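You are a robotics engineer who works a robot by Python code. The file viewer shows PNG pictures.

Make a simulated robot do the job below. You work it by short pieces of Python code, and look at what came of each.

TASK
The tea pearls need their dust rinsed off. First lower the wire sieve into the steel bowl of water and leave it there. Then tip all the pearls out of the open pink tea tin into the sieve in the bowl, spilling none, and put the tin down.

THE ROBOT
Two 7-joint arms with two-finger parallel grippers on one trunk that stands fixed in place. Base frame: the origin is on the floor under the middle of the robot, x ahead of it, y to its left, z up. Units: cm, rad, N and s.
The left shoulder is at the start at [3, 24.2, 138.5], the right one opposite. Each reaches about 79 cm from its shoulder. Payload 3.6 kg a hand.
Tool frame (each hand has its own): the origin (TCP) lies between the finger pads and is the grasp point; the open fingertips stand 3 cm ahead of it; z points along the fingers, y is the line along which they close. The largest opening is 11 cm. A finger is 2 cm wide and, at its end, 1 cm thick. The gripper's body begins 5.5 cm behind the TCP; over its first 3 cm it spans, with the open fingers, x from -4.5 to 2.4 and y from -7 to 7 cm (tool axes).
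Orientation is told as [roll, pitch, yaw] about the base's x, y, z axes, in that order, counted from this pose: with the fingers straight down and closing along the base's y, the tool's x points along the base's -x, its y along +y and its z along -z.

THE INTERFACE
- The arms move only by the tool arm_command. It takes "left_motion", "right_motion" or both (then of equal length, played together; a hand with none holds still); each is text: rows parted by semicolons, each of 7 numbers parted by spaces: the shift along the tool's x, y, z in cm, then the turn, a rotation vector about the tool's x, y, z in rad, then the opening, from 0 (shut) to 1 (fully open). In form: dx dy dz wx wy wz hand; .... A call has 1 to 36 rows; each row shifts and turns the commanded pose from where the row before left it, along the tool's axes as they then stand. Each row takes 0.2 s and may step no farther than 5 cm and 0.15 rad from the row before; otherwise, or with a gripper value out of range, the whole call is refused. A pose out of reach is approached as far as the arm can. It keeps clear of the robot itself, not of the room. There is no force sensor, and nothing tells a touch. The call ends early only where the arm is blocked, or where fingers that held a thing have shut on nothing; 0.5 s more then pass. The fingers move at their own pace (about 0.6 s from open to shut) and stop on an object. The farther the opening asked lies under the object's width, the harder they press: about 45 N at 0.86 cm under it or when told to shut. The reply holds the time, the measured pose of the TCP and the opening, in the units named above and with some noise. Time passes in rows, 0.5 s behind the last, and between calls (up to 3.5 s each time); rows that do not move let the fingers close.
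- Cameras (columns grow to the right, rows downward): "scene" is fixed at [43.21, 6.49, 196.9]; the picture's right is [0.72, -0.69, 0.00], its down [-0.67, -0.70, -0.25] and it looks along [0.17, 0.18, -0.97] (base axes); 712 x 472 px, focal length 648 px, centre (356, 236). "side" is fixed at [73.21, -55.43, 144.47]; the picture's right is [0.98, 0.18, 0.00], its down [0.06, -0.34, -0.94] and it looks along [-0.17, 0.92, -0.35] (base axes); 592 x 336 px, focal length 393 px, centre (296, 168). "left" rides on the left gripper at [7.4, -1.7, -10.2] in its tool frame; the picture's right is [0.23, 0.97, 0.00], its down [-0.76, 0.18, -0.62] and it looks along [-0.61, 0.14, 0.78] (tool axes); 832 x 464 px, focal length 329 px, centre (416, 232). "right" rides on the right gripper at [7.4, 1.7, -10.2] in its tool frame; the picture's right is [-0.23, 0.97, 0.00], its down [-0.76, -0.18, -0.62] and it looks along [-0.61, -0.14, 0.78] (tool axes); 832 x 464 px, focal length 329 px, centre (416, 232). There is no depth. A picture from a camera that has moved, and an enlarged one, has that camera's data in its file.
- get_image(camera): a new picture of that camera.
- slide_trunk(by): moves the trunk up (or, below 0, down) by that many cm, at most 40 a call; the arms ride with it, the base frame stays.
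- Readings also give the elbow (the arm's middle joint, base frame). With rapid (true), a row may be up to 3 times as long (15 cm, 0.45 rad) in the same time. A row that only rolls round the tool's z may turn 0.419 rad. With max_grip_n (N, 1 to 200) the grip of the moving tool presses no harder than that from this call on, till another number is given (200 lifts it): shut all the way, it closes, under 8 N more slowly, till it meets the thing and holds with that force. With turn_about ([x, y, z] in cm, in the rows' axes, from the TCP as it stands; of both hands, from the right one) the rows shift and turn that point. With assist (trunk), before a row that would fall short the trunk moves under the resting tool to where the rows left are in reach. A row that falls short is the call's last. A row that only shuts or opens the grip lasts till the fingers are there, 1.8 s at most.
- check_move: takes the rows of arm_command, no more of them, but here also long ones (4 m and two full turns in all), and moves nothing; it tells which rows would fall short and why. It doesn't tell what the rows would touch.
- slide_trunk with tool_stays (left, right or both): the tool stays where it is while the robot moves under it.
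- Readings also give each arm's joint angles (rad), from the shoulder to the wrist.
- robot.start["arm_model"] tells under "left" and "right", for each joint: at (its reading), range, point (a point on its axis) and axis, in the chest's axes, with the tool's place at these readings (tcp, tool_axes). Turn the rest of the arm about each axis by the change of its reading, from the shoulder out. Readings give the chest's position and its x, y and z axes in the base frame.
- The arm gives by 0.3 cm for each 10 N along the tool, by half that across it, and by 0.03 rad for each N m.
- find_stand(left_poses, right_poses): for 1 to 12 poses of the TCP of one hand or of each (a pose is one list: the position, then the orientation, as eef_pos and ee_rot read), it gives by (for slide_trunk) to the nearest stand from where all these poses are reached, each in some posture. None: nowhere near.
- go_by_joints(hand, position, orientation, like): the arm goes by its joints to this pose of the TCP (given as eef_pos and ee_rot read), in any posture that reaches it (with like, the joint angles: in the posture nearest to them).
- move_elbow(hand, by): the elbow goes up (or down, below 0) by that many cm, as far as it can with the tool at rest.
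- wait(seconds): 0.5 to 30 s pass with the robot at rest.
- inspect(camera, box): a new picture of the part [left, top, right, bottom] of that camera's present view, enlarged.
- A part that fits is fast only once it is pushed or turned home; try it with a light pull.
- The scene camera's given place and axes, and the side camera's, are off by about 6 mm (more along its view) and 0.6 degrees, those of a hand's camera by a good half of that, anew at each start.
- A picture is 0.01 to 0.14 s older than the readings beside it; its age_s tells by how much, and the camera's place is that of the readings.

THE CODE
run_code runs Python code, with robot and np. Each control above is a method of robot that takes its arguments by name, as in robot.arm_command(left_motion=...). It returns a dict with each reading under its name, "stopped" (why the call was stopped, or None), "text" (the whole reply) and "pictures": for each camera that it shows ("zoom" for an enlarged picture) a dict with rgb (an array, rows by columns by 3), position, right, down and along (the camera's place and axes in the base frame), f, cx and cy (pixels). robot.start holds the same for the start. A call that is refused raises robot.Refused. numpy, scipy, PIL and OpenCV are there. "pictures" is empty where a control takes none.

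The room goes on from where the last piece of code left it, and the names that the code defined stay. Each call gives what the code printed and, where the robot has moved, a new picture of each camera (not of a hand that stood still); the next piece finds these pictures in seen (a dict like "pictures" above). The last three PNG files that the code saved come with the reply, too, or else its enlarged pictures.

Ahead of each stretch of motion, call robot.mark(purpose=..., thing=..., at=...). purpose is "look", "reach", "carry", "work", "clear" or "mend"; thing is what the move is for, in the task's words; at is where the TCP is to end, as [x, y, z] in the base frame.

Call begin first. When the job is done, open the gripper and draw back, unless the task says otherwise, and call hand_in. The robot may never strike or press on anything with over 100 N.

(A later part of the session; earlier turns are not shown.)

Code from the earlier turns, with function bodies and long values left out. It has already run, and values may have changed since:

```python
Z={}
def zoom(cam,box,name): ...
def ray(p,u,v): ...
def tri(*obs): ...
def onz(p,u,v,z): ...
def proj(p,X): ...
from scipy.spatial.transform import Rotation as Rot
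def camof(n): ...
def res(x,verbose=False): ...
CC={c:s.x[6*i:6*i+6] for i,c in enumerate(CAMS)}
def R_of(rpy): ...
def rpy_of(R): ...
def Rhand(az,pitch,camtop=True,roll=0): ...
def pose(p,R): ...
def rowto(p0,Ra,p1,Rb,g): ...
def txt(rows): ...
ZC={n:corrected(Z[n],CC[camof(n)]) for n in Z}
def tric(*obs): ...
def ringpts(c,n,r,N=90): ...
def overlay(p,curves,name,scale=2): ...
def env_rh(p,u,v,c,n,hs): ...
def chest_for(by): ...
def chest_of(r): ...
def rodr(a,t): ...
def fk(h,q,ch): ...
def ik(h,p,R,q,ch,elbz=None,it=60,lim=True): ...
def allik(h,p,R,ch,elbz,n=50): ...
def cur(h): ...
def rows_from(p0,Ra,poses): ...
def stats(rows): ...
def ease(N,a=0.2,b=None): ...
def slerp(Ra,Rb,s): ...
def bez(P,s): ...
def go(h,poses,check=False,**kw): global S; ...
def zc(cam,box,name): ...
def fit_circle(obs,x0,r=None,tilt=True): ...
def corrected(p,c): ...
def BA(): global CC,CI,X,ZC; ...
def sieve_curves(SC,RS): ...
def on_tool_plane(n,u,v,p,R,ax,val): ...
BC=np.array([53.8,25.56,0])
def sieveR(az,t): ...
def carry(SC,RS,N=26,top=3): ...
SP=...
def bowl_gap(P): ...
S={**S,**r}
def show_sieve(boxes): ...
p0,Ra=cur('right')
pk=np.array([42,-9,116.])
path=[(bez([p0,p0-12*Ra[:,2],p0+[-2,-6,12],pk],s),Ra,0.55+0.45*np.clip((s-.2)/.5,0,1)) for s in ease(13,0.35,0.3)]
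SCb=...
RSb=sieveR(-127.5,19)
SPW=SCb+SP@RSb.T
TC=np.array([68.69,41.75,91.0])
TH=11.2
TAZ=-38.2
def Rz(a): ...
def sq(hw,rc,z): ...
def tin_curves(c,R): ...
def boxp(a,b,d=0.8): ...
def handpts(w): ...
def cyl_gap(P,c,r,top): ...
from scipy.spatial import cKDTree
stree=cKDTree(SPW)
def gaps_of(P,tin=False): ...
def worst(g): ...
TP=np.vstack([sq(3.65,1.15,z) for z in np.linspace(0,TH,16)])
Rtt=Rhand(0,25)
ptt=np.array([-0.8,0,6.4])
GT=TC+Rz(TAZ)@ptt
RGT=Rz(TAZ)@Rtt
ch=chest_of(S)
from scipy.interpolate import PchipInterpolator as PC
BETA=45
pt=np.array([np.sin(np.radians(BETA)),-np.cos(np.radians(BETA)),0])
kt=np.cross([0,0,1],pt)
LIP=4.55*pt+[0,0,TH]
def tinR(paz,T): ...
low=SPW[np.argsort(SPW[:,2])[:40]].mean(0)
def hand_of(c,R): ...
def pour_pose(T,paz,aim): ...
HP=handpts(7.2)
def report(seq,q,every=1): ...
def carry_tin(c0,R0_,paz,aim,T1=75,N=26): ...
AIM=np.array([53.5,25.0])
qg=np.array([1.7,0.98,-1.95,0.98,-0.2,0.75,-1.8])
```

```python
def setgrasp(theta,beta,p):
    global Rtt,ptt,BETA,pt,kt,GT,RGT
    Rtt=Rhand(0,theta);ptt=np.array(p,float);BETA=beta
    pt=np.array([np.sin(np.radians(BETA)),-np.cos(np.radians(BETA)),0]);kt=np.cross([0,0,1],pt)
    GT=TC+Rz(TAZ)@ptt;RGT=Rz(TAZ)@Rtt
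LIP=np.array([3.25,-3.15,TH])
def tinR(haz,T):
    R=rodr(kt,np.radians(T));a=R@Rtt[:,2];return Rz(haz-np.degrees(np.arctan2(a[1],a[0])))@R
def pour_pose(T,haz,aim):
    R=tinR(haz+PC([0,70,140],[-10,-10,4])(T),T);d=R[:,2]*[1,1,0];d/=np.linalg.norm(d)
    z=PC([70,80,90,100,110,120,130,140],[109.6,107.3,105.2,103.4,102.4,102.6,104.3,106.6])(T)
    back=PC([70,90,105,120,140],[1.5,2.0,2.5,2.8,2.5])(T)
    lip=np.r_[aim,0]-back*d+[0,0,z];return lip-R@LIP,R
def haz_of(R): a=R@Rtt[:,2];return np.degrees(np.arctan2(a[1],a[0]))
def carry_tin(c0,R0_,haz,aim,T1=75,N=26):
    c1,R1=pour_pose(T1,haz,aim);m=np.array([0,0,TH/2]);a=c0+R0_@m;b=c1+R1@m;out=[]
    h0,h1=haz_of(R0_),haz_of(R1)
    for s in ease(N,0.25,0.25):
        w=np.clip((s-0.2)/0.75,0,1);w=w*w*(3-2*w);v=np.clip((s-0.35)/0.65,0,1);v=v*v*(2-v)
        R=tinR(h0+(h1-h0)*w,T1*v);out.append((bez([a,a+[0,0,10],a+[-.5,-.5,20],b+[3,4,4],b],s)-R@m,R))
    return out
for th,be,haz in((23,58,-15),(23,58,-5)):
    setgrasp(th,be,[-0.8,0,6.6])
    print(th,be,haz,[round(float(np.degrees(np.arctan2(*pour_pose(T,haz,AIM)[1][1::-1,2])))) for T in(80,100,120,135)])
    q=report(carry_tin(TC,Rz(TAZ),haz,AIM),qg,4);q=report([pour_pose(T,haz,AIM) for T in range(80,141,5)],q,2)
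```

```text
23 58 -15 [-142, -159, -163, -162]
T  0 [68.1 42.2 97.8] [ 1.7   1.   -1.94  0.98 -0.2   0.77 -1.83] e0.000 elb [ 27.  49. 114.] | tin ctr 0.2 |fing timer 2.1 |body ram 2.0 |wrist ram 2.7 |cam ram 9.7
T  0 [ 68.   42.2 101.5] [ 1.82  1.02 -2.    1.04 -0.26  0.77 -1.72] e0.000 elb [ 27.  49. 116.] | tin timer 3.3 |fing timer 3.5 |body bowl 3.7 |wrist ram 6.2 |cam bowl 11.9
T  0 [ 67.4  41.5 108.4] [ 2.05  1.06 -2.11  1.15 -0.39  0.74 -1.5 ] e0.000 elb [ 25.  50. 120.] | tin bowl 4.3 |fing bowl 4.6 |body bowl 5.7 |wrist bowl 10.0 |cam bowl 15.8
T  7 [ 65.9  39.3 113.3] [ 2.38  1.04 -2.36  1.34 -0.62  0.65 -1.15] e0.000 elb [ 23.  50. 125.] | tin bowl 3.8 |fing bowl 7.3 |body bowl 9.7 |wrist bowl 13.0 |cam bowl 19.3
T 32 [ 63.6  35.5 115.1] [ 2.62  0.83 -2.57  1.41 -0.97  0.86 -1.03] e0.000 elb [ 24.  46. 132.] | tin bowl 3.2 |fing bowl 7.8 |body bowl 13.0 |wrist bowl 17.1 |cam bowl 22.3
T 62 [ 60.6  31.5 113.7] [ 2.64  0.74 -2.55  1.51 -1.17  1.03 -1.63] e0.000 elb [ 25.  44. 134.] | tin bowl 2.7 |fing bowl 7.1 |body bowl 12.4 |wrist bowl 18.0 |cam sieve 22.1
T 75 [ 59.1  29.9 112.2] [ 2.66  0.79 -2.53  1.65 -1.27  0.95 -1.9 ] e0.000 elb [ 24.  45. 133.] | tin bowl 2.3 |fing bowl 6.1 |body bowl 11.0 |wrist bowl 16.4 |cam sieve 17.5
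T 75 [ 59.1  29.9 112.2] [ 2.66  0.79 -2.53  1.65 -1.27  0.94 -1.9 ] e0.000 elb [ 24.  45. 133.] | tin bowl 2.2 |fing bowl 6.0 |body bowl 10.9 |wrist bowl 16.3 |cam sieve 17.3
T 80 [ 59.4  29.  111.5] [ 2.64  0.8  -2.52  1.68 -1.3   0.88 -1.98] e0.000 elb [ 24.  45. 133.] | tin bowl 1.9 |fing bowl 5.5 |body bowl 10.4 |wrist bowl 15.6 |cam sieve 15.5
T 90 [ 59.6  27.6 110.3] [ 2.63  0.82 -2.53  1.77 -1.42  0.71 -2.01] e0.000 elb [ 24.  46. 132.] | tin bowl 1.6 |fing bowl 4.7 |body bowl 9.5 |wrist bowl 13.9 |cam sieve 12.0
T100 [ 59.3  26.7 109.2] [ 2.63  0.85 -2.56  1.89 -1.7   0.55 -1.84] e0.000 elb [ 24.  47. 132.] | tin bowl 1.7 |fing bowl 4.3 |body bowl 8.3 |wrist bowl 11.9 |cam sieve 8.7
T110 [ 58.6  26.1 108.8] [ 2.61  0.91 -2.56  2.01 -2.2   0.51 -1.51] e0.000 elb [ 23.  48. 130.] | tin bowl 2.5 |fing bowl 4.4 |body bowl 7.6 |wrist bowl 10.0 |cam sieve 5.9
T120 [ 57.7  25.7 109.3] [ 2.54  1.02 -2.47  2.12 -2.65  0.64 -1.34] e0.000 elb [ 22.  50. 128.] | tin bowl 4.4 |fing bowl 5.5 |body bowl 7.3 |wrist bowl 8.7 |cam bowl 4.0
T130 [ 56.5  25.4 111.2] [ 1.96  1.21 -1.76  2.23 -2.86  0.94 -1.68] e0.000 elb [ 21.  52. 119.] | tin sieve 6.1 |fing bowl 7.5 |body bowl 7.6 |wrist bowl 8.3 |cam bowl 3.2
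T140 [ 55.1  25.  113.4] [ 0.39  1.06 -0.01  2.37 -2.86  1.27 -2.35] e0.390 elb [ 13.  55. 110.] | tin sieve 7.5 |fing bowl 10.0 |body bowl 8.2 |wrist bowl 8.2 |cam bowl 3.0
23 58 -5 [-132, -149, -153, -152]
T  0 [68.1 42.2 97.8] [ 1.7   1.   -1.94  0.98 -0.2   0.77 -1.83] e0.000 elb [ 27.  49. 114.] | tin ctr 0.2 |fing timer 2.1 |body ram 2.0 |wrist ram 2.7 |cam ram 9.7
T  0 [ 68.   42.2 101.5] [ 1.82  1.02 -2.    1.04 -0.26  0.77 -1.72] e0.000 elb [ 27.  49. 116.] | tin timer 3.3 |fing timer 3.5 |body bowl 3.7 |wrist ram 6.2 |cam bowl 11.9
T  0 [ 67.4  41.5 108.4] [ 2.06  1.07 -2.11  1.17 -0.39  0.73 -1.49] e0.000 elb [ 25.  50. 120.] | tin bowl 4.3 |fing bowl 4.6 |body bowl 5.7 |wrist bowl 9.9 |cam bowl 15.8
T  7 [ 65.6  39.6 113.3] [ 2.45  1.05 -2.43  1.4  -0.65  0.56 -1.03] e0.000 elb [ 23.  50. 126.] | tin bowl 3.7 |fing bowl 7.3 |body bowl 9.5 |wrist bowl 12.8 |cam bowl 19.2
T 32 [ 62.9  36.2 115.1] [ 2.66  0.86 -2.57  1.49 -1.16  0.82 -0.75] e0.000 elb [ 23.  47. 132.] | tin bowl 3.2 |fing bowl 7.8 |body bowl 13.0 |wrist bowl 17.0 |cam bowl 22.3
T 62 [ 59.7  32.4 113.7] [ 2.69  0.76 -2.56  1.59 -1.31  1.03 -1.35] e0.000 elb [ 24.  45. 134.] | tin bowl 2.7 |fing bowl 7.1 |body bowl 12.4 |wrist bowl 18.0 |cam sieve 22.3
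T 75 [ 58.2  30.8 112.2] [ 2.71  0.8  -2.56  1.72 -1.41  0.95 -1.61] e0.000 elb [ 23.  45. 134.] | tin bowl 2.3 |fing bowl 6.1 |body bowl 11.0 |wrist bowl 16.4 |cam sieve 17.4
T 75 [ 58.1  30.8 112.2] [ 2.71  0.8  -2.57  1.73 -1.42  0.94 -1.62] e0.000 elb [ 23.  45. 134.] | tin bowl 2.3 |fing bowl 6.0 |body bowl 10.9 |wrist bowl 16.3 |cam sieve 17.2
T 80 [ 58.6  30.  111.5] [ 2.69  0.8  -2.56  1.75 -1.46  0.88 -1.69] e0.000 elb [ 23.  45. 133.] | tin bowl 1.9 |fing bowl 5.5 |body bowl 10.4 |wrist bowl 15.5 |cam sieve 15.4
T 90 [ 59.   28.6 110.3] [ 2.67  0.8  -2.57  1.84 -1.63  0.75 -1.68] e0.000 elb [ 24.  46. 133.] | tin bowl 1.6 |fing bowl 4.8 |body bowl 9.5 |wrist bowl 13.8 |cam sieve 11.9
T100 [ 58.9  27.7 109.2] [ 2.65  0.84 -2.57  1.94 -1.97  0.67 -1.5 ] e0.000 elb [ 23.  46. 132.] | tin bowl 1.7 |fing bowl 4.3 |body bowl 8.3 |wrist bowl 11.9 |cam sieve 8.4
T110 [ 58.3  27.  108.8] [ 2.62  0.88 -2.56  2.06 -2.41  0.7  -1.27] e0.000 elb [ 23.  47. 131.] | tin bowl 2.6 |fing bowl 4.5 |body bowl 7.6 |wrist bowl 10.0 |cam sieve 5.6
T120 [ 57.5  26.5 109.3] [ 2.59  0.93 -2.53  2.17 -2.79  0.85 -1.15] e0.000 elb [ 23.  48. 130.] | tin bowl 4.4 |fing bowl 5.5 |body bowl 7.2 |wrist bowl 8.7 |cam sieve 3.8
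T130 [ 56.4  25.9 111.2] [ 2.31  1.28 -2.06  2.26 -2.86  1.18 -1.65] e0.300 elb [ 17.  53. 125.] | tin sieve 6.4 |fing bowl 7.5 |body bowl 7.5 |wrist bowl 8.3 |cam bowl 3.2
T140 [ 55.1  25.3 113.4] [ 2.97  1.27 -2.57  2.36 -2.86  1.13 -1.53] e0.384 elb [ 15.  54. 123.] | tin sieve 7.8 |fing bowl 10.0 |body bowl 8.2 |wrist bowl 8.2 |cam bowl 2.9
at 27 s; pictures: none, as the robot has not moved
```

```python
def pour_pose(T,haz,aim):
    R=tinR(haz,T);d=R[:,2]*[1,1,0];d/=np.linalg.norm(d)
    z=PC([70,80,90,100,110,120,130,140],[109.6,107.3,105.2,103.4,102.4,102.6,104.3,106.6])(T)
    back=PC([70,90,105,120,140],[1.5,2.0,2.5,2.8,2.5])(T)
    lip=np.r_[aim,0]-back*d+[0,0,z];return lip-R@LIP,R
setgrasp(23,58,[-0.8,0,6.6]);haz=-25
print([round(float(np.degrees(np.arctan2(*pour_pose(T,haz,AIM)[1][1::-1,2])))) for T in(80,100,120,135)])
q=report(carry_tin(TC,Rz(TAZ),haz,AIM),qg,4);q=report([pour_pose(T,haz,AIM) for T in range(80,141,5)],q,2)
q0=np.array(S['left_joint angles']);HO=np.vstack(list(handpts(11).values()));pl,Rl=cur('left')
for PRE,ez in((GT+Rz(TAZ)@[-8,0,10],120),(GT+Rz(TAZ)@[-8,0,14],122)):
    q1,e,P=ik('left',PRE,RGT,qg,ch,ez);print('pre',PRE.round(1),q1.round(2),e,P[3].round(0))
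    for s in np.linspace(0,1,11):
        p,R,P,A=fk('left',q0+s*(q1-q0),ch);W=p+HO@R.T;d=(PRE-pl)/np.linalg.norm(PRE-pl);v=p-pl
        sh=np.hypot(np.maximum(0,(106.6-W[:,0]-W[:,1])/1.414),np.maximum(0,135.8-W[:,2])).min()
        print(round(s,1),p.round(1),'z',R[:,2].round(2),'elb',P[3].round(0),'wr',P[5].round(0),worst(gaps_of(W,True)),'shelf %.1f off %.1f'%(sh,np.linalg.norm(v-d*np.clip(v@d,0,np.linalg.norm(PRE-pl)))))
```

```text
[-142, -162, -171, -175]
T  0 [68.1 42.2 97.8] [ 1.7   1.   -1.94  0.98 -0.2   0.77 -1.83] e0.000 elb [ 27.  49. 114.] | tin ctr 0.2 |fing timer 2.1 |body ram 2.0 |wrist ram 2.7 |cam ram 9.7
T  0 [ 68.   42.2 101.5] [ 1.82  1.02 -2.    1.04 -0.26  0.77 -1.72] e0.000 elb [ 27.  49. 116.] | tin timer 3.3 |fing timer 3.5 |body bowl 3.7 |wrist ram 6.2 |cam bowl 11.9
T  0 [ 67.4  41.5 108.4] [ 2.05  1.06 -2.11  1.15 -0.39  0.74 -1.51] e0.000 elb [ 25.  50. 120.] | tin bowl 4.3 |fing bowl 4.6 |body bowl 5.7 |wrist bowl 10.0 |cam bowl 15.8
T  7 [ 65.9  39.3 113.3] [ 2.38  1.04 -2.35  1.34 -0.62  0.65 -1.15] e0.000 elb [ 23.  50. 125.] | tin bowl 3.8 |fing bowl 7.3 |body bowl 9.7 |wrist bowl 13.0 |cam bowl 19.3
T 32 [ 63.6  35.5 115.1] [ 2.62  0.83 -2.57  1.41 -0.97  0.86 -1.04] e0.000 elb [ 24.  46. 132.] | tin bowl 3.2 |fing bowl 7.8 |body bowl 13.0 |wrist bowl 17.1 |cam bowl 22.3
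T 62 [ 60.6  31.5 113.7] [ 2.64  0.74 -2.55  1.51 -1.17  1.03 -1.63] e0.000 elb [ 25.  44. 134.] | tin bowl 2.7 |fing bowl 7.1 |body bowl 12.4 |wrist bowl 18.0 |cam sieve 22.1
T 75 [ 59.1  29.9 112.2] [ 2.66  0.79 -2.53  1.65 -1.26  0.95 -1.9 ] e0.000 elb [ 24.  45. 133.] | tin bowl 2.3 |fing bowl 6.1 |body bowl 11.0 |wrist bowl 16.4 |cam sieve 17.5
T 75 [ 59.1  29.9 112.2] [ 2.66  0.79 -2.53  1.65 -1.27  0.94 -1.91] e0.000 elb [ 24.  45. 133.] | tin bowl 2.2 |fing bowl 6.0 |body bowl 10.9 |wrist bowl 16.3 |cam sieve 17.3
T 80 [ 59.5  29.  111.5] [ 2.63  0.8  -2.52  1.68 -1.3   0.88 -1.99] e0.000 elb [ 24.  45. 133.] | tin bowl 1.9 |fing bowl 5.5 |body bowl 10.4 |wrist bowl 15.6 |cam sieve 15.5
T 90 [ 59.6  27.5 110.3] [ 2.61  0.82 -2.52  1.76 -1.4   0.72 -2.06] e0.000 elb [ 24.  46. 132.] | tin bowl 1.6 |fing bowl 4.7 |body bowl 9.5 |wrist bowl 13.9 |cam sieve 12.1
T100 [ 59.4  26.4 109.2] [ 2.62  0.85 -2.57  1.87 -1.58  0.52 -1.98] e0.000 elb [ 24.  47. 132.] | tin bowl 1.7 |fing bowl 4.2 |body bowl 8.3 |wrist bowl 11.9 |cam sieve 8.8
T110 [ 58.7  25.6 108.8] [ 2.61  0.92 -2.57  1.98 -2.01  0.42 -1.72] e0.000 elb [ 23.  48. 130.] | tin bowl 2.5 |fing bowl 4.4 |body bowl 7.6 |wrist bowl 10.1 |cam bowl 5.9
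T120 [ 57.8  25.1 109.3] [ 2.53  1.05 -2.46  2.07 -2.45  0.45 -1.54] e0.000 elb [ 22.  50. 127.] | tin bowl 4.3 |fing bowl 5.4 |body bowl 7.3 |wrist bowl 8.7 |cam bowl 4.1
T130 [ 56.5  24.8 111.2] [ 2.44  1.17 -2.34  2.16 -2.76  0.51 -1.47] e0.000 elb [ 20.  52. 124.] | tin sieve 5.8 |fing bowl 7.4 |body bowl 7.6 |wrist bowl 8.2 |cam bowl 3.3
T140 [ 55.1  24.6 113.4] [ 1.91  1.32 -1.72  2.24 -2.86  0.6  -1.71] e0.000 elb [ 19.  54. 118.] | tin sieve 7.1 |fing bowl 9.9 |body bowl 8.3 |wrist bowl 8.2 |cam bowl 3.0
pre [ 61.8  47.2 107.6] [ 2.19  1.23 -2.27  1.23 -0.38  0.86 -1.65] 1.7040989893166178e-05 [ 20.  53. 120.]
0.0 [ 42.8  41.  115.6] z [-0.1 -0.  -1. ] elb [ 17.  50. 132.] wr [ 45.  41. 134.] bowl 9.1 shelf 8.1 off 0.2
0.1 [ 44.6  49.8 115.3] z [ 0.16  0.05 -0.99] elb [ 13.  51. 131.] wr [ 42.  49. 134.] bowl 10.9 shelf 4.7 off 8.0
0.2 [ 45.6  58.6 114.4] z [ 0.38  0.17 -0.91] elb [ 10.  53. 128.] wr [ 38.  55. 132.] butter 13.2 shelf 3.1 off 16.1
0.3 [ 46.2  66.1 112.8] z [ 0.54  0.31 -0.78] elb [  8.  54. 125.] wr [ 36.  60. 128.] butter 9.4 shelf 4.3 off 22.9
0.4 [ 47.6  71.  111. ] z [ 0.66  0.41 -0.62] elb [  7.  55. 122.] wr [ 35.  63. 123.] butter 6.0 shelf 7.6 off 27.1
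0.5 [ 50.5  72.5 109.7] z [ 0.78  0.44 -0.45] elb [  8.  55. 119.] wr [ 36.  64. 118.] butter 3.7 shelf 11.6 off 27.6
0.6 [ 54.8  70.5 109.1] z [ 0.89  0.36 -0.27] elb [ 10.  55. 116.] wr [ 38.  64. 114.] butter 3.0 shelf 14.9 off 24.4
0.7 [ 59.2  65.2 109.4] z [ 0.98  0.16 -0.13] elb [ 13.  55. 115.] wr [ 41.  62. 112.] butter 3.6 shelf 17.1 off 18.3
0.8 [ 62.4  57.9 109.6] z [ 0.99 -0.13 -0.08] elb [ 16.  55. 116.] wr [ 44.  60. 111.] butter 5.5 shelf 17.7 off 11.0
0.9 [ 63.3  51.1 109. ] z [ 0.9  -0.41 -0.17] elb [ 18.  54. 117.] wr [ 46.  59. 112.] tin 7.6 shelf 15.3 off 4.4
1.0 [ 61.8  47.2 107.6] z [ 0.72 -0.57 -0.39] elb [ 20.  53. 120.] wr [ 48.  58. 115.] bowl 3.8 shelf 13.5 off 0.0
pre [ 61.8  47.2 111.6] [ 2.36  1.21 -2.38  1.22 -0.41  0.9  -1.57] 2.1257876438713074e-05 [ 20.  53. 122.]
0.0 [ 42.8  41.  115.6] z [-0.1 -0.  -1. ] elb [ 17.  50. 132.] wr [ 45.  41. 134.] bowl 9.1 shelf 8.1 off 0.2
0.1 [ 44.5  50.  115.5] z [ 0.17  0.05 -0.98] elb [ 13.  51. 131.] wr [ 41.  49. 134.] bowl 11.2 shelf 4.7 off 8.1
0.2 [ 45.4  59.  114.7] z [ 0.39  0.18 -0.9 ] elb [  9.  53. 128.] wr [ 38.  56. 132.] butter 13.5 shelf 3.0 off 16.4
0.3 [ 46.1  66.5 113.2] z [ 0.56  0.31 -0.77] elb [  7.  54. 125.] wr [ 36.  61. 128.] butter 9.8 shelf 4.1 off 23.2
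0.4 [ 47.8  71.1 111.6] z [ 0.68  0.41 -0.6 ] elb [  7.  55. 121.] wr [ 35.  63. 123.] butter 6.7 shelf 7.5 off 27.1
0.5 [ 51.1  72.3 110.5] z [ 0.8   0.43 -0.41] elb [  8.  55. 118.] wr [ 36.  64. 118.] butter 4.8 shelf 11.3 off 27.2
0.6 [ 55.7  69.8 110.7] z [ 0.91  0.34 -0.23] elb [ 10.  55. 116.] wr [ 38.  63. 115.] butter 4.5 shelf 14.2 off 23.4
0.7 [ 60.2  64.  111.7] z [ 0.99  0.12 -0.08] elb [ 13.  55. 116.] wr [ 41.  62. 113.] butter 6.0 shelf 15.7 off 16.9
0.8 [ 63.2  56.6 112.7] z [ 0.99 -0.17 -0.04] elb [ 16.  54. 116.] wr [ 44.  60. 113.] butter 8.7 shelf 15.5 off 9.6
0.9 [ 63.7  50.1 112.6] z [ 0.89 -0.44 -0.15] elb [ 19.  54. 119.] wr [ 47.  58. 115.] tin 9.5 shelf 12.0 off 3.6
1.0 [ 61.8  47.2 111.6] z [ 0.72 -0.57 -0.39] elb [ 20.  53. 122.] wr [ 48.  58. 119.] bowl 6.8 shelf 9.5 off 0.0
at 27 s; pictures: none, as the robot has not moved
```

```python
def jpath(q0,q1,ch,verbose=True):
    pa=fk('left',q0,ch)[0];pb=fk('left',q1,ch)[0];L=np.linalg.norm(pb-pa);d=(pb-pa)/L;out=[]
    for s in np.linspace(0,1,11):
        p,R,P,A=fk('left',q0+s*(q1-q0),ch);W=p+HO@R.T;v=p-pa
        sh=np.hypot(np.maximum(0,(106.6-W[:,0]-W[:,1])/1.414),np.maximum(0,135.8-W[:,2])).min();off=np.linalg.norm(v-d*np.clip(v@d,0,L));g=gaps_of(W,True)
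        out.append((min(g.values()),sh,-off,p[2]-min(pa[2],pb[2])))
        if verbose: print(round(s,1),p.round(1),'z',R[:,2].round(2),'elb',P[3].round(0),'wr',P[5].round(0),worst(g),'shelf %.1f off %.1f'%(sh,off))
    return np.min(out,0).round(1)
qo=np.array([-0.7,2.2,0.5,1.2,0.1,0.8,-1.9]);ch=chest_of(S)
for dz,ez in((16,124),(16,127),(16,129),(18,128)):
    PRE=GT+Rz(TAZ)@[-8,0,dz];q1,e,P=ik('left',PRE,RGT,qo,ch,ez);print('pre',PRE.round(1),q1.round(2),round(e,4),P[3].round(0))
    print(jpath(q0,q1,ch,ez==127))
for by in(-28,-31):
    ch=chest_for(by);print(by)
    for ez in(110,113,116,119): q,e,P=ik('left',GT,RGT,qo,ch,ez);print(q.round(2),round(e,3),P[3].round(0))
    q=report(carry_tin(TC,Rz(TAZ),haz,AIM),qo,5);q=report([pour_pose(T,haz,AIM) for T in range(80,141,5)],q,3)
```

```text
pre [ 61.8  47.2 113.6] [-0.65  1.98  0.6   1.21 -0.32  0.92 -1.6 ] 0.0 [ 20.  52. 124.]
[  7.5   3.4 -13.   -0. ]
pre [ 61.8  47.2 113.6] [-0.53  2.1   0.3   1.21 -0.    0.93 -1.8 ] 0.0 [ 21.  51. 127.]
0.0 [ 42.8  41.  115.6] z [-0.1 -0.  -1. ] elb [ 17.  50. 132.] wr [ 45.  41. 134.] bowl 9.1 shelf 8.1 off 0.0
0.1 [ 47.8  43.4 114.4] z [ 0.11  0.04 -0.99] elb [ 18.  50. 132.] wr [ 46.  43. 133.] bowl 7.5 shelf 6.3 off 1.0
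0.2 [ 52.9  46.6 114.2] z [ 0.34  0.12 -0.93] elb [ 18.  50. 131.] wr [ 46.  44. 132.] bowl 6.9 shelf 4.8 off 2.3
0.3 [ 57.6  50.  115.2] z [ 0.55  0.21 -0.81] elb [ 18.  50. 131.] wr [ 47.  46. 131.] bowl 9.5 shelf 3.9 off 4.2
0.4 [ 61.6  52.7 117.2] z [ 0.73  0.26 -0.63] elb [ 19.  50. 130.] wr [ 48.  48. 129.] tin 10.3 shelf 3.4 off 6.6
0.5 [ 64.5  54.1 119.5] z [ 0.87  0.24 -0.44] elb [ 19.  50. 130.] wr [ 48.  50. 128.] tin 12.1 shelf 3.4 off 9.5
0.6 [ 66.4  54.  121.3] z [ 0.95  0.14 -0.27] elb [ 20.  50. 129.] wr [ 48.  51. 126.] tin 14.3 shelf 3.8 off 11.3
0.7 [ 67.2  52.5 121.9] z [ 0.99 -0.02 -0.17] elb [ 20.  50. 129.] wr [ 48.  53. 125.] tin 15.7 shelf 4.6 off 11.2
0.8 [ 66.7  50.4 120.6] z [ 0.96 -0.23 -0.16] elb [ 20.  51. 128.] wr [ 48.  55. 124.] tin 15.6 shelf 4.9 off 9.2
0.9 [ 64.9  48.4 117.7] z [ 0.87 -0.42 -0.24] elb [ 20.  51. 128.] wr [ 48.  56. 122.] tin 13.5 shelf 5.3 off 5.3
1.0 [ 61.8  47.2 113.6] z [ 0.72 -0.57 -0.39] elb [ 21.  51. 127.] wr [ 48.  58. 121.] bowl 8.6 shelf 7.5 off 0.0
[  6.9   3.4 -11.3   0. ]
pre [ 61.8  47.2 113.6] [-0.49  2.19  0.12  1.21  0.22  0.98 -1.95] 0.0 [ 22.  49. 129.]
[  6.4   3.6 -10.1   0. ]
pre [ 61.8  47.2 115.6] [-0.48  2.12  0.27  1.2  -0.01  0.96 -1.77] 0.0 [ 21.  50. 128.]
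[  7.3   3.  -11.   -1. ]
-28
[-1.15  2.02  1.05  1.21 -0.27  0.7  -1.67] 0.072 [ 26.  51. 112.]
[-1.09  2.06  0.94  1.18 -0.17  0.72 -1.73] 0.0 [ 27.  51. 113.]
[-0.91  2.15  0.58  1.18  0.21  0.75 -1.97] 0.0 [ 28.  49. 116.]
[-0.81  2.3   0.24  1.18  0.59  0.87 -2.23] 0.0 [ 30.  47. 119.]
T  0 [68.1 42.2 97.8] [-0.91  2.15  0.58  1.18  0.21  0.75 -1.97] e0.000 elb [ 28.  49. 116.] | tin ctr 0.2 |fing timer 2.1 |body ram 2.0 |wrist ram 2.7 |cam ram 9.7
T  0 [ 68.   42.1 103.1] [-0.74  2.17  0.48  1.21  0.14  0.77 -1.84] e0.000 elb [ 27.  49. 119.] | tin timer 3.4 |fing bowl 3.7 |body bowl 3.8 |wrist bowl 7.8 |cam bowl 12.7
T  1 [ 66.8  40.6 111.2] [-0.45  2.23  0.32  1.32  0.08  0.72 -1.62] e0.000 elb [ 24.  48. 124.] | tin bowl 3.4 |fing bowl 6.2 |body bowl 7.9 |wrist bowl 11.3 |cam bowl 17.5
T 25 [ 64.2  36.6 114.9] [-0.22  2.57  0.07  1.41 -0.13  0.79 -1.44] e0.000 elb [ 24.  41. 133.] | tin bowl 3.4 |fing bowl 7.8 |body bowl 12.3 |wrist bowl 16.2 |cam bowl 21.8
T 62 [ 60.6  31.5 113.7] [-0.23  2.55  0.35  1.5  -0.84  1.05 -1.81] e0.000 elb [ 24.  41. 133.] | tin bowl 2.7 |fing bowl 7.1 |body bowl 12.4 |wrist bowl 18.0 |cam sieve 22.1
T 75 [ 59.1  29.9 112.2] [-0.2   2.49  0.39  1.65 -0.95  0.95 -2.08] e0.000 elb [ 23.  42. 132.] | tin bowl 2.2 |fing bowl 6.0 |body bowl 10.9 |wrist bowl 16.3 |cam sieve 17.3
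T 80 [ 59.5  29.  111.5] [-0.22  2.47  0.41  1.68 -0.98  0.88 -2.16] e0.000 elb [ 23.  43. 132.] | tin bowl 1.9 |fing bowl 5.5 |body bowl 10.4 |wrist bowl 15.6 |cam sieve 15.5
T 95 [ 59.5  26.9 109.7] [-0.22  2.41  0.42  1.84 -1.12  0.61 -2.24] e0.000 elb [ 23.  44. 131.] | tin bowl 1.6 |fing bowl 4.4 |body bowl 8.9 |wrist bowl 12.9 |cam sieve 10.4
T110 [ 58.7  25.6 108.8] [-0.14  2.47  0.23  2.01 -1.34  0.17 -2.01] e0.000 elb [ 21.  43. 133.] | tin bowl 2.5 |fing bowl 4.4 |body bowl 7.6 |wrist bowl 10.1 |cam bowl 5.9
T125 [ 57.2  24.9 110.1] [-0.05  2.56  0.06  2.17 -0.58 -0.31 -2.68] e0.000 elb [ 20.  41. 135.] | tin sieve 5.2 |fing bowl 6.4 |body bowl 7.3 |wrist bowl 8.3 |cam bowl 3.5
T140 [ 55.1  24.6 113.4] [ 0.04  2.54 -0.01  2.29 -0.53 -0.62 -2.75] e0.000 elb [ 17.  42. 135.] | tin sieve 7.1 |fing bowl 9.9 |body bowl 8.3 |wrist bowl 8.2 |cam bowl 3.0
-31
[-1.04  1.98  1.07  1.26 -0.43  0.72 -1.52] 0.0 [ 26.  52. 110.]
[-0.83  2.06  0.7   1.26 -0.08  0.71 -1.74] 0.0 [ 27.  51. 113.]
[-0.69  2.17  0.39  1.26  0.29  0.76 -1.98] 0.0 [ 28.  49. 116.]
[-0.63  2.33  0.09  1.26  0.65  0.9  -2.24] 0.0 [ 30.  46. 119.]
T  0 [68.1 42.2 97.8] [-0.73  2.12  0.5   1.26  0.15  0.73 -1.89] e0.000 elb [ 27.  50. 115.] | tin ctr 0.2 |fing timer 2.1 |body ram 2.0 |wrist ram 2.7 |cam ram 9.7
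T  0 [ 68.   42.1 103.1] [-0.57  2.16  0.41  1.27  0.09  0.77 -1.77] e0.000 elb [ 26.  49. 118.] | tin timer 3.4 |fing bowl 3.7 |body bowl 3.8 |wrist bowl 7.8 |cam bowl 12.7
T  1 [ 66.8  40.6 111.2] [-0.3   2.25  0.26  1.35  0.04  0.75 -1.56] e0.000 elb [ 24.  48. 123.] | tin bowl 3.4 |fing bowl 6.2 |body bowl 7.9 |wrist bowl 11.3 |cam bowl 17.5
T 25 [ 64.2  36.6 114.9] [-0.13  2.57  0.08  1.4  -0.21  0.87 -1.4 ] e0.000 elb [ 23.  41. 131.] | tin bowl 3.4 |fing bowl 7.8 |body bowl 12.3 |wrist bowl 16.2 |cam bowl 21.8
T 62 [ 60.6  31.5 113.7] [-0.14  2.55  0.36  1.48 -0.86  1.14 -1.84] e0.000 elb [ 24.  41. 131.] | tin bowl 2.7 |fing bowl 7.1 |body bowl 12.4 |wrist bowl 18.0 |cam sieve 22.1
T 75 [ 59.1  29.9 112.2] [-0.1   2.48  0.4   1.63 -0.96  1.04 -2.11] e0.000 elb [ 22.  42. 130.] | tin bowl 2.2 |fing bowl 6.0 |body bowl 10.9 |wrist bowl 16.3 |cam sieve 17.3
T 80 [ 59.5  29.  111.5] [-0.12  2.46  0.43  1.67 -0.99  0.98 -2.19] e0.000 elb [ 23.  43. 130.] | tin bowl 1.9 |fing bowl 5.5 |body bowl 10.4 |wrist bowl 15.6 |cam sieve 15.5
T 95 [ 59.5  26.9 109.7] [-0.12  2.39  0.44  1.84 -1.12  0.71 -2.28] e0.000 elb [ 22.  44. 128.] | tin bowl 1.6 |fing bowl 4.4 |body bowl 8.9 |wrist bowl 12.9 |cam sieve 10.4
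T110 [ 58.7  25.6 108.8] [-0.04  2.37  0.32  2.02 -1.34  0.36 -2.12] e0.000 elb [ 21.  45. 129.] | tin bowl 2.5 |fing bowl 4.4 |body bowl 7.6 |wrist bowl 10.1 |cam bowl 5.9
T125 [ 57.2  24.9 110.1] [-0.02  2.19  0.37  2.18 -2.18  0.36 -1.59] e0.000 elb [ 19.  49. 125.] | tin sieve 5.2 |fing bowl 6.4 |body bowl 7.3 |wrist bowl 8.3 |cam bowl 3.5
T140 [ 55.1  24.6 113.4] [-0.04  1.96  0.5   2.3  -2.59  0.5  -1.54] e0.000 elb [ 17.  52. 119.] | tin sieve 7.1 |fing bowl 9.9 |body bowl 8.3 |wrist bowl 8.2 |cam bowl 3.0
at 27 s; pictures: none, as the robot has not moved
```

```python
ch=chest_of(S)
for PRE,ez in(([56,45,115],127),([57,45,114],126),([56,45,115],129),([58,44,115],127)):
    q1,e,P=ik('left',np.array(PRE,float),RGT,qo,ch,ez);print('pre',PRE,q1.round(2),round(e,4),P[3].round(0),jpath(q0,q1,ch,False))
PRE=np.array([56,45,115.]);q1,e,P=ik('left',PRE,RGT,qo,ch,128);jpath(q0,q1,ch)
```

```text
pre [56, 45, 115] [-0.09  1.96  0.05  1.55 -0.21  0.78 -1.58] 0.0 [ 14.  53. 127.] [  7.8   3.3 -13.2  -0.3]
pre [57, 45, 114] [-0.2   1.94  0.16  1.51 -0.25  0.77 -1.57] 0.0 [ 15.  53. 126.] [  7.6   4.1 -13.3   0. ]
pre [56, 45, 115] [-0.09  2.04 -0.04  1.55 -0.02  0.79 -1.72] 0.0 [ 14.  52. 129.] [  7.3   3.8 -12.1  -0.5]
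pre [58, 44, 115] [-0.24  1.98  0.2   1.5  -0.2   0.76 -1.56] 0.0 [ 16.  53. 127.] [  7.5   3.5 -12.7  -0.4]
0.0 [ 42.8  41.  115.6] z [-0.1 -0.  -1. ] elb [ 17.  50. 132.] wr [ 45.  41. 134.] bowl 9.1 shelf 8.1 off 0.0
0.1 [ 46.9  43.8 114.6] z [ 0.11  0.06 -0.99] elb [ 17.  50. 132.] wr [ 45.  43. 133.] bowl 7.8 shelf 6.8 off 1.7
0.2 [ 51.2  47.1 114.7] z [ 0.34  0.15 -0.93] elb [ 16.  50. 132.] wr [ 45.  44. 132.] bowl 7.6 shelf 6.0 off 3.4
0.3 [ 55.1  50.3 116. ] z [ 0.55  0.24 -0.8 ] elb [ 16.  51. 131.] wr [ 45.  46. 131.] bowl 10.1 shelf 5.7 off 5.4
0.4 [ 58.4  52.6 118.2] z [ 0.73  0.28 -0.63] elb [ 16.  51. 131.] wr [ 45.  47. 130.] tin 12.4 shelf 5.6 off 8.6
0.5 [ 60.8  53.6 120.7] z [ 0.87  0.25 -0.43] elb [ 16.  51. 130.] wr [ 44.  49. 129.] tin 13.8 shelf 5.2 off 11.4
0.6 [ 62.2  53.1 122.6] z [ 0.95  0.15 -0.27] elb [ 15.  51. 130.] wr [ 44.  50. 128.] tin 15.5 shelf 4.4 off 12.7
0.7 [ 62.4  51.2 123.2] z [ 0.99 -0.03 -0.17] elb [ 15.  52. 129.] wr [ 44.  52. 126.] tin 16.5 shelf 5.1 off 12.1
0.8 [ 61.5  48.8 122.1] z [ 0.96 -0.23 -0.16] elb [ 15.  52. 129.] wr [ 43.  53. 125.] tin 16.3 shelf 3.5 off 9.7
0.9 [ 59.4  46.4 119.2] z [ 0.87 -0.42 -0.24] elb [ 14.  52. 128.] wr [ 43.  55. 124.] tin 14.6 shelf 4.0 off 5.6
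1.0 [ 56.  45. 115.] z [ 0.72 -0.57 -0.39] elb [ 14.  53. 128.] wr [ 42.  56. 122.] bowl 9.4 shelf 6.2 off 0.0
at 27 s; pictures: none, as the robot has not moved
```

```python
PRE=np.array([56.5,45.5,112.]);q1,e,P=ik('left',PRE,RGT,qo,ch,125);g=jpath(q0,q1,ch,False);print(q1.round(2),g)
if g[0]>5 and g[1]>5:
    robot.mark(purpose='reach',thing='pink tea tin',at=[float(v) for v in GT.round(1)])
    r=robot.go_by_joints(hand='left',position=[float(v) for v in PRE],orientation=[float(v) for v in rpy_of(RGT)],like=[float(v) for v in q1]);S={**S,**r};print(r['text'])
```

```text
[-0.2   1.9   0.13  1.53 -0.23  0.76 -1.62] [  6.4   5.4 -13.7   0. ]
time_s: 30.5
left_eef_pos: [56.59, 45.58, 112.02]
left_ee_rot: [0.002, 1.168, 2.474]
left_opening: 11.0
left_joint angles: [-0.201, 1.913, 0.122, 1.524, -0.213, 0.763, -1.634]
left_elbow: [14.63, 53.5, 125.07]
right_eef_pos: [42.08, -9.07, 115.94]
right_ee_rot: [-0.004, 0.267, -2.236]
right_opening: 10.96
right_joint angles: [2.243, 0.639, -1.545, 1.991, -1.726, 1.758, -0.061]
right_elbow: [31.26, -40.53, 129.43]
trunk travel left (down, up): [-27.9, 48.4]
chest position: [6.07, 0.06, 116.52]
chest axes: [[0.9859, 0.0, -0.1674], [0.0, 1.0, -0.0001], [0.1674, 0.0001, 0.9859]]
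at 30 s; pictures: scene, left, side
```

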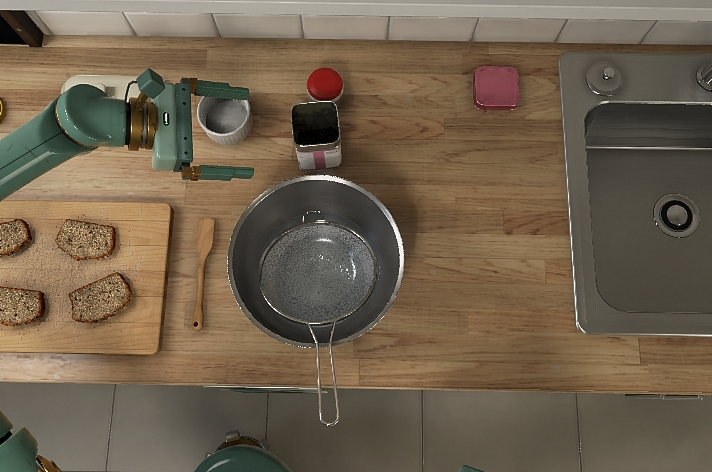

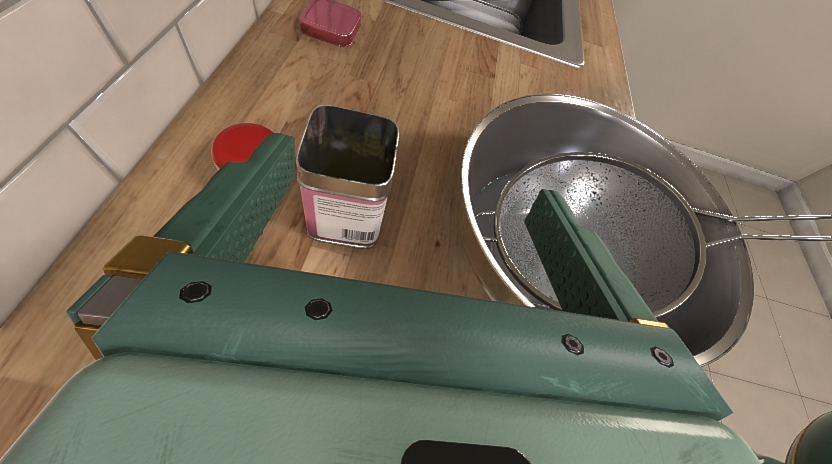

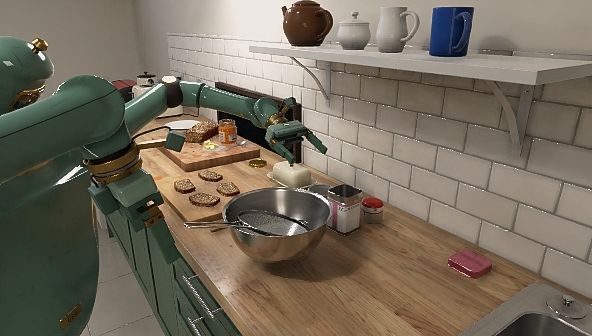

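```python
def zl(box,name):
    p=zc('left',box,name);ZC[name]=corrected(Z[name],CC['left']);return ZC[name]
overlay(zl([190,70,800,380],'l_pre'),tin_curves(TC,Rz(TAZ))+sieve_curves(SCb,RSb)+[ringpts(BC+[0,0,103.4],np.array([0,0,1.]),12.98)],'l_pre',1.7)
def approach():
    p0,Ra=cur('left')
    return [(bez([p0,GT+Rz(TAZ)@[-9,0,9],GT+Rz(TAZ)@[-6,0,4],GT],s),slerp(Ra,RGT,s),1-0.14*min(1,s*2)) for s in ease(13,0.25,0.45)]
def H(seq,g=0): return [(*hand_of(c,R),g) for c,R in seq]
full=lambda:approach()[3::3]+H(carry_tin(TC,Rz(TAZ),haz,AIM)[1::2])+H([pour_pose(T,haz,AIM) for T in range(80,141,5)])
go('left',full(),check=True)
```

```text
(30, np.float64(6.5), np.float64(0.446))
every row is in reach
at 30 s; pictures: scene, side, l_pre.png
```

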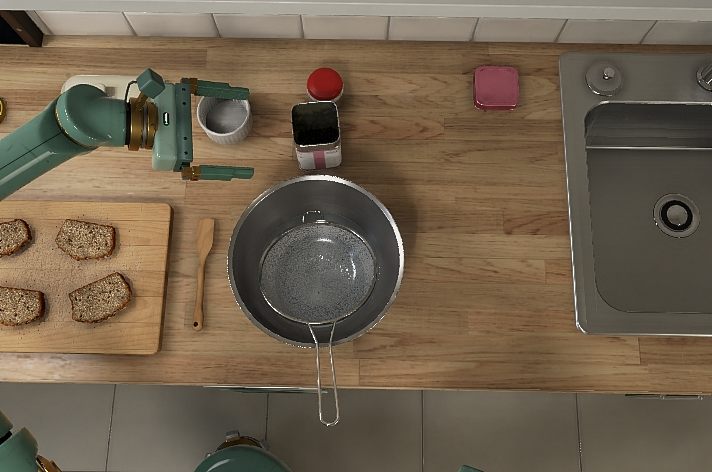

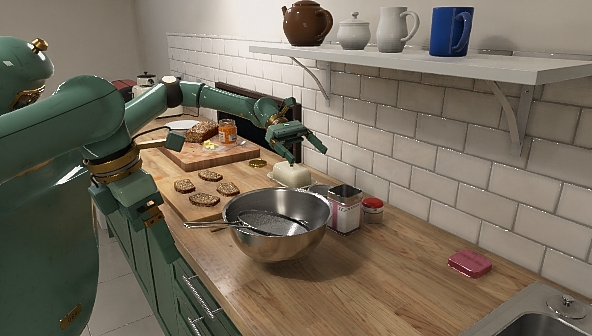

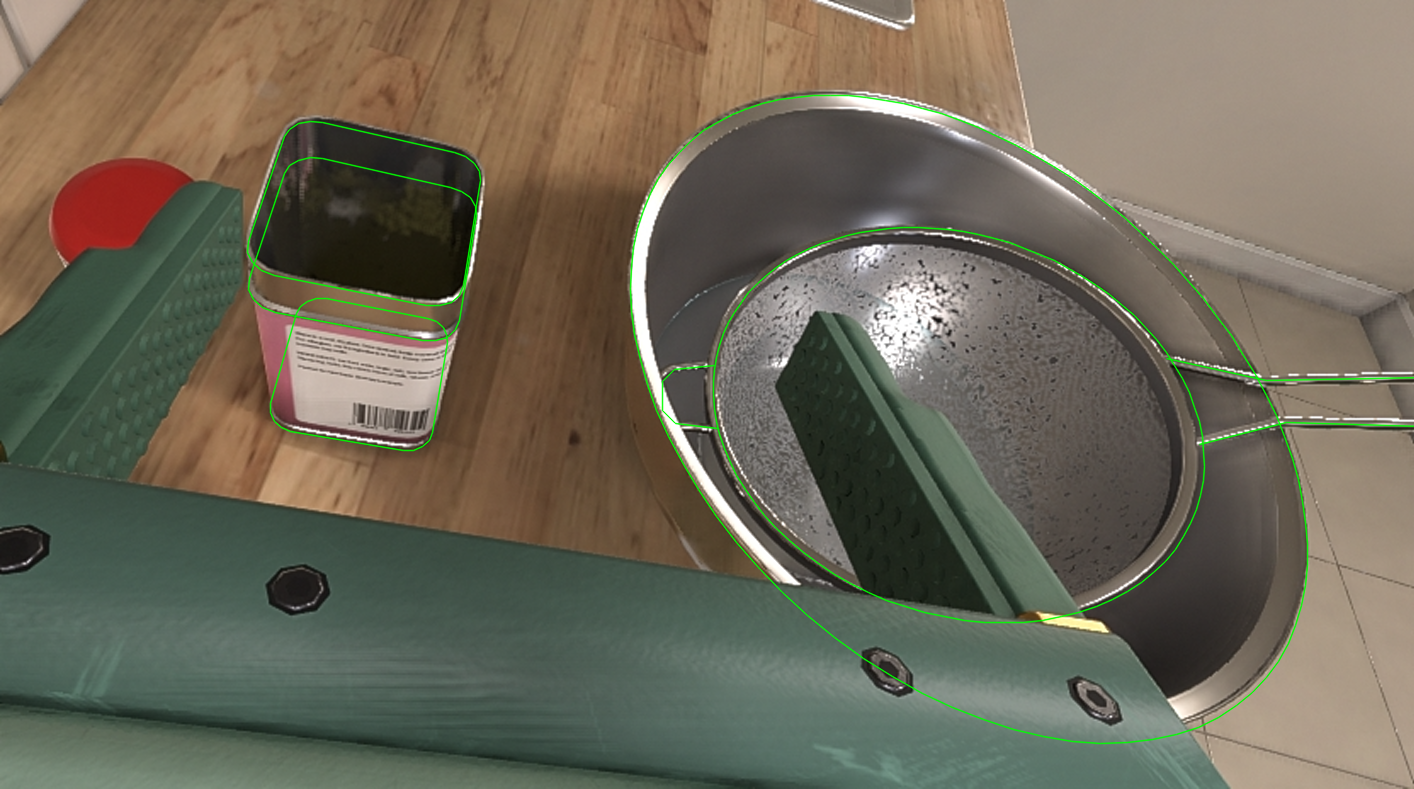

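```python
r=robot.slide_trunk(by=-7,tool_stays='both');S={**S,**r};print(r['text'])
for p,R,g in approach(): 
    W=p+np.vstack(list(handpts(11*g).values()))@R.T;L=(W-TC)@Rz(TAZ)
    dt=np.linalg.norm(np.maximum(0,np.c_[np.abs(L[:,:2])-3.65,L[:,2]-TH]),axis=1).min()
    print(p.round(1),worst(gaps_of(W)),'tin %.1f'%dt)
go('left',full(),check=True)
```

```text
time_s: 32.3
left_eef_pos: [56.63, 45.51, 111.9]
left_ee_rot: [0.002, 1.168, 2.476]
left_opening: 11.0
left_joint angles: [0.192, 1.976, -0.058, 1.567, -0.314, 0.852, -1.477]
left_elbow: [14.33, 52.82, 121.17]
right_eef_pos: [42.08, -9.05, 115.94]
right_ee_rot: [-0.003, 0.267, -2.234]
right_opening: 10.96
right_joint angles: [2.44, 0.613, -1.454, 1.908, -1.66, 1.93, -0.138]
right_elbow: [32.27, -39.67, 125.34]
trunk travel left (down, up): [-20.9, 55.4]
chest position: [8.67, 0.1, 109.73]
chest axes: [[0.9708, 0.0, -0.2398], [0.0, 1.0, -0.0002], [0.2398, 0.0002, 0.9708]]
[ 56.9  45.6 111.6] bowl 6.1 tin 9.2
[ 57.6  45.9 110.7] bowl 5.3 tin 8.3
[ 58.6  46.3 109.3] bowl 4.1 tin 6.9
[ 59.9  46.5 107.5] bowl 3.1 tin 5.0
[ 61.2  46.4 105.7] bowl 2.9 tin 3.1
[ 62.4  46.1 104. ] bowl 3.0 tin 1.5
[ 63.6  45.4 102.3] bowl 2.9 tin 0.9
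[ 64.9  44.7 100.8] ram 3.2 tin 1.0
[65.9 43.9 99.6] timer 2.3 tin 1.1
[66.8 43.2 98.7] timer 1.6 tin 1.1
[67.5 42.7 98.1] timer 1.2 tin 1.1
[67.9 42.4 97.7] timer 1.1 tin 1.1
[68.1 42.2 97.6] timer 1.1 tin 1.1
(30, np.float64(6.46), np.float64(0.446))
every row is in reach
at 32 s; pictures: scene, side
```

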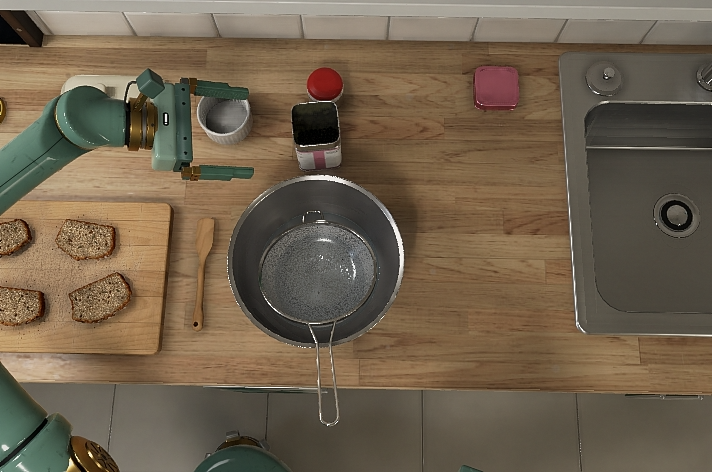

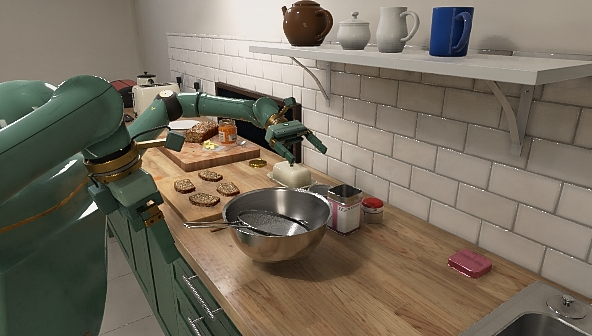

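```python
robot.mark(purpose='reach',thing='pink tea tin',at=[float(v) for v in GT.round(1)])
p0,Ra=cur('left')
path=[(bez([p0,GT+Rz(TAZ)@[-9.5,0.5,9],GT+Rz(TAZ)@[-6.5,0,4],GT],s),slerp(Ra,RGT,s),1-0.15*np.clip((s-.4)/.4,0,1)) for s in ease(14,0.25,0.5)]
go('left',path)
overlay(zl([200,20,680,380],'l_a'),tin_curves(TC,Rz(TAZ)),'l_a',1.3);zc('scene',[200,50,390,200],'sc_a');zc('side',[280,140,400,245],'si_a');
```

```text
(14, np.float64(2.17), np.float64(0.0))
time_s: 36.1
left_eef_pos: [68.0, 42.26, 97.66]
left_ee_rot: [0.0, 1.17, 2.474]
left_opening: 9.41
left_joint angles: [-0.855, 2.108, 0.623, 1.223, 0.101, 0.726, -1.887]
left_elbow: [27.29, 50.01, 115.15]
right_eef_pos: [42.12, -9.04, 115.93]
right_ee_rot: [-0.004, 0.267, -2.236]
right_opening: 10.96
right_joint angles: [2.438, 0.611, -1.454, 1.906, -1.66, 1.93, -0.138]
right_elbow: [32.27, -39.67, 125.34]
left joints allow a turn about the tool's z of: [1.396, -5.411]
trunk travel left (down, up): [-20.9, 55.4]
chest position: [8.69, 0.09, 109.72]
chest axes: [[0.9708, 0.0, -0.24], [0.0, 1.0, -0.0001], [0.24, 0.0001, 0.9708]] None
at 36 s; pictures: scene, left, side, l_a.png, sc_a.png, si_a.png
```

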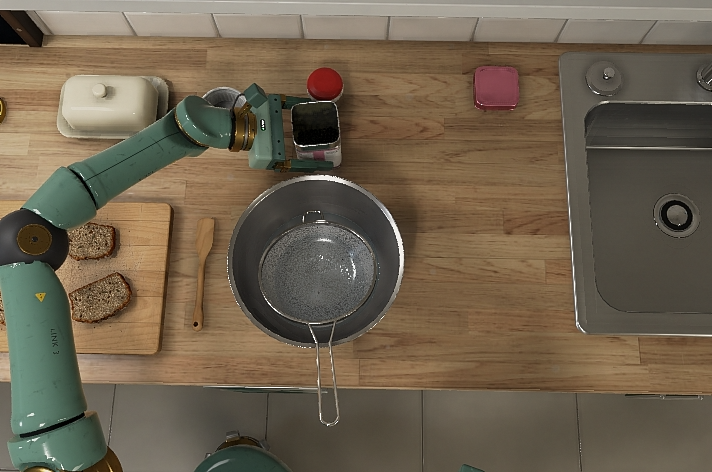

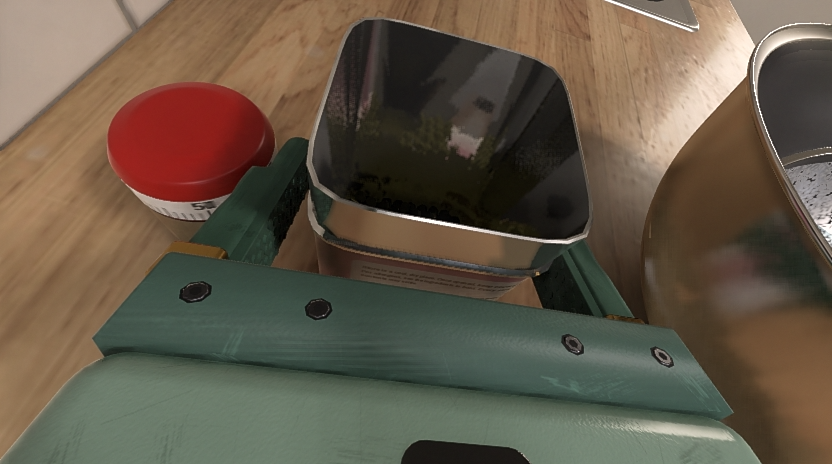

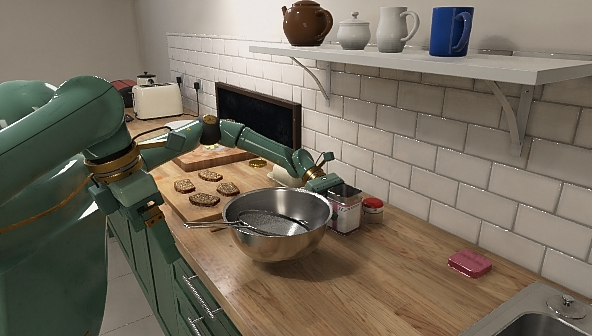

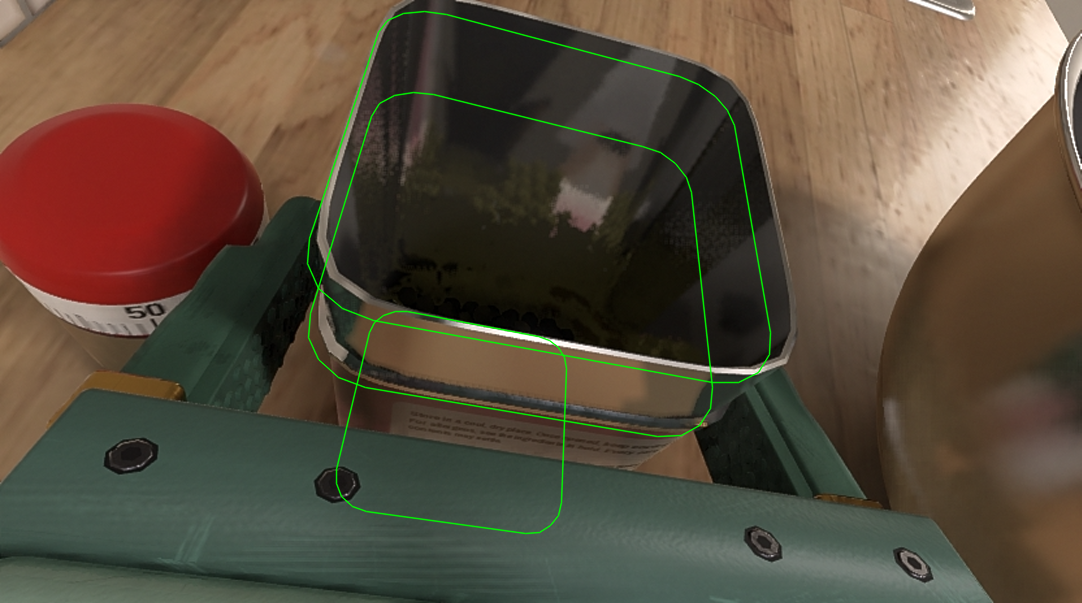

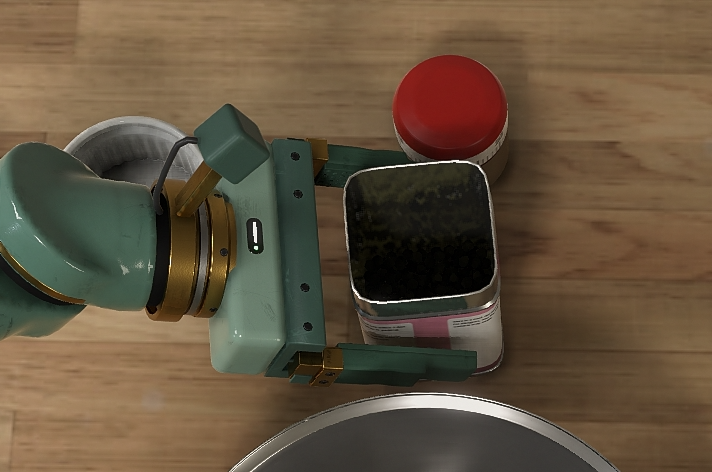

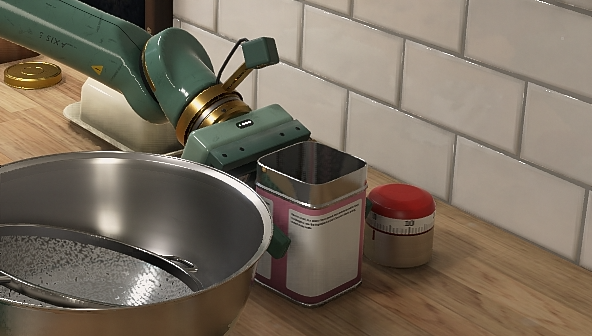

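```python
r=robot.arm_command(left_motion='0 0 0 0 0 0 0',max_grip_n=20);S={**S,**r};print(r['text'])
Sg=dict(S)
overlay(zl([200,0,680,360],'l_g'),tin_curves(TC,Rz(TAZ)),'l_a',1.3)
overlay(zc('scene',[250,70,390,190],'sc_a'),tin_curves(TC,Rz(TAZ)),'sc_a',1.3);overlay(zc('side',[280,140,400,245],'si_a'),tin_curves(TC,Rz(TAZ)),'si_a',1.5)
```

```text
time_s: 37.5
left_eef_pos: [67.83, 42.28, 97.72]
left_ee_rot: [0.003, 1.169, 2.478]
left_opening: 7.34
left_joint angles: [-0.85, 2.108, 0.62, 1.225, 0.098, 0.728, -1.881]
left_elbow: [27.09, 49.96, 115.2]
right_eef_pos: [42.12, -9.05, 115.92]
right_ee_rot: [-0.004, 0.267, -2.236]
right_opening: 10.96
right_joint angles: [2.438, 0.611, -1.454, 1.906, -1.66, 1.93, -0.138]
right_elbow: [32.27, -39.67, 125.34]
left joints allow a turn about the tool's z of: [1.396, -5.411]
trunk travel left (down, up): [-20.9, 55.4]
chest position: [8.69, 0.09, 109.72]
chest axes: [[0.9708, -0.0001, -0.24], [0.0, 1.0, 0.0], [0.24, 0.0, 0.9708]]
at 38 s; pictures: scene, left, side, l_a.png, sc_a.png, si_a.png
```

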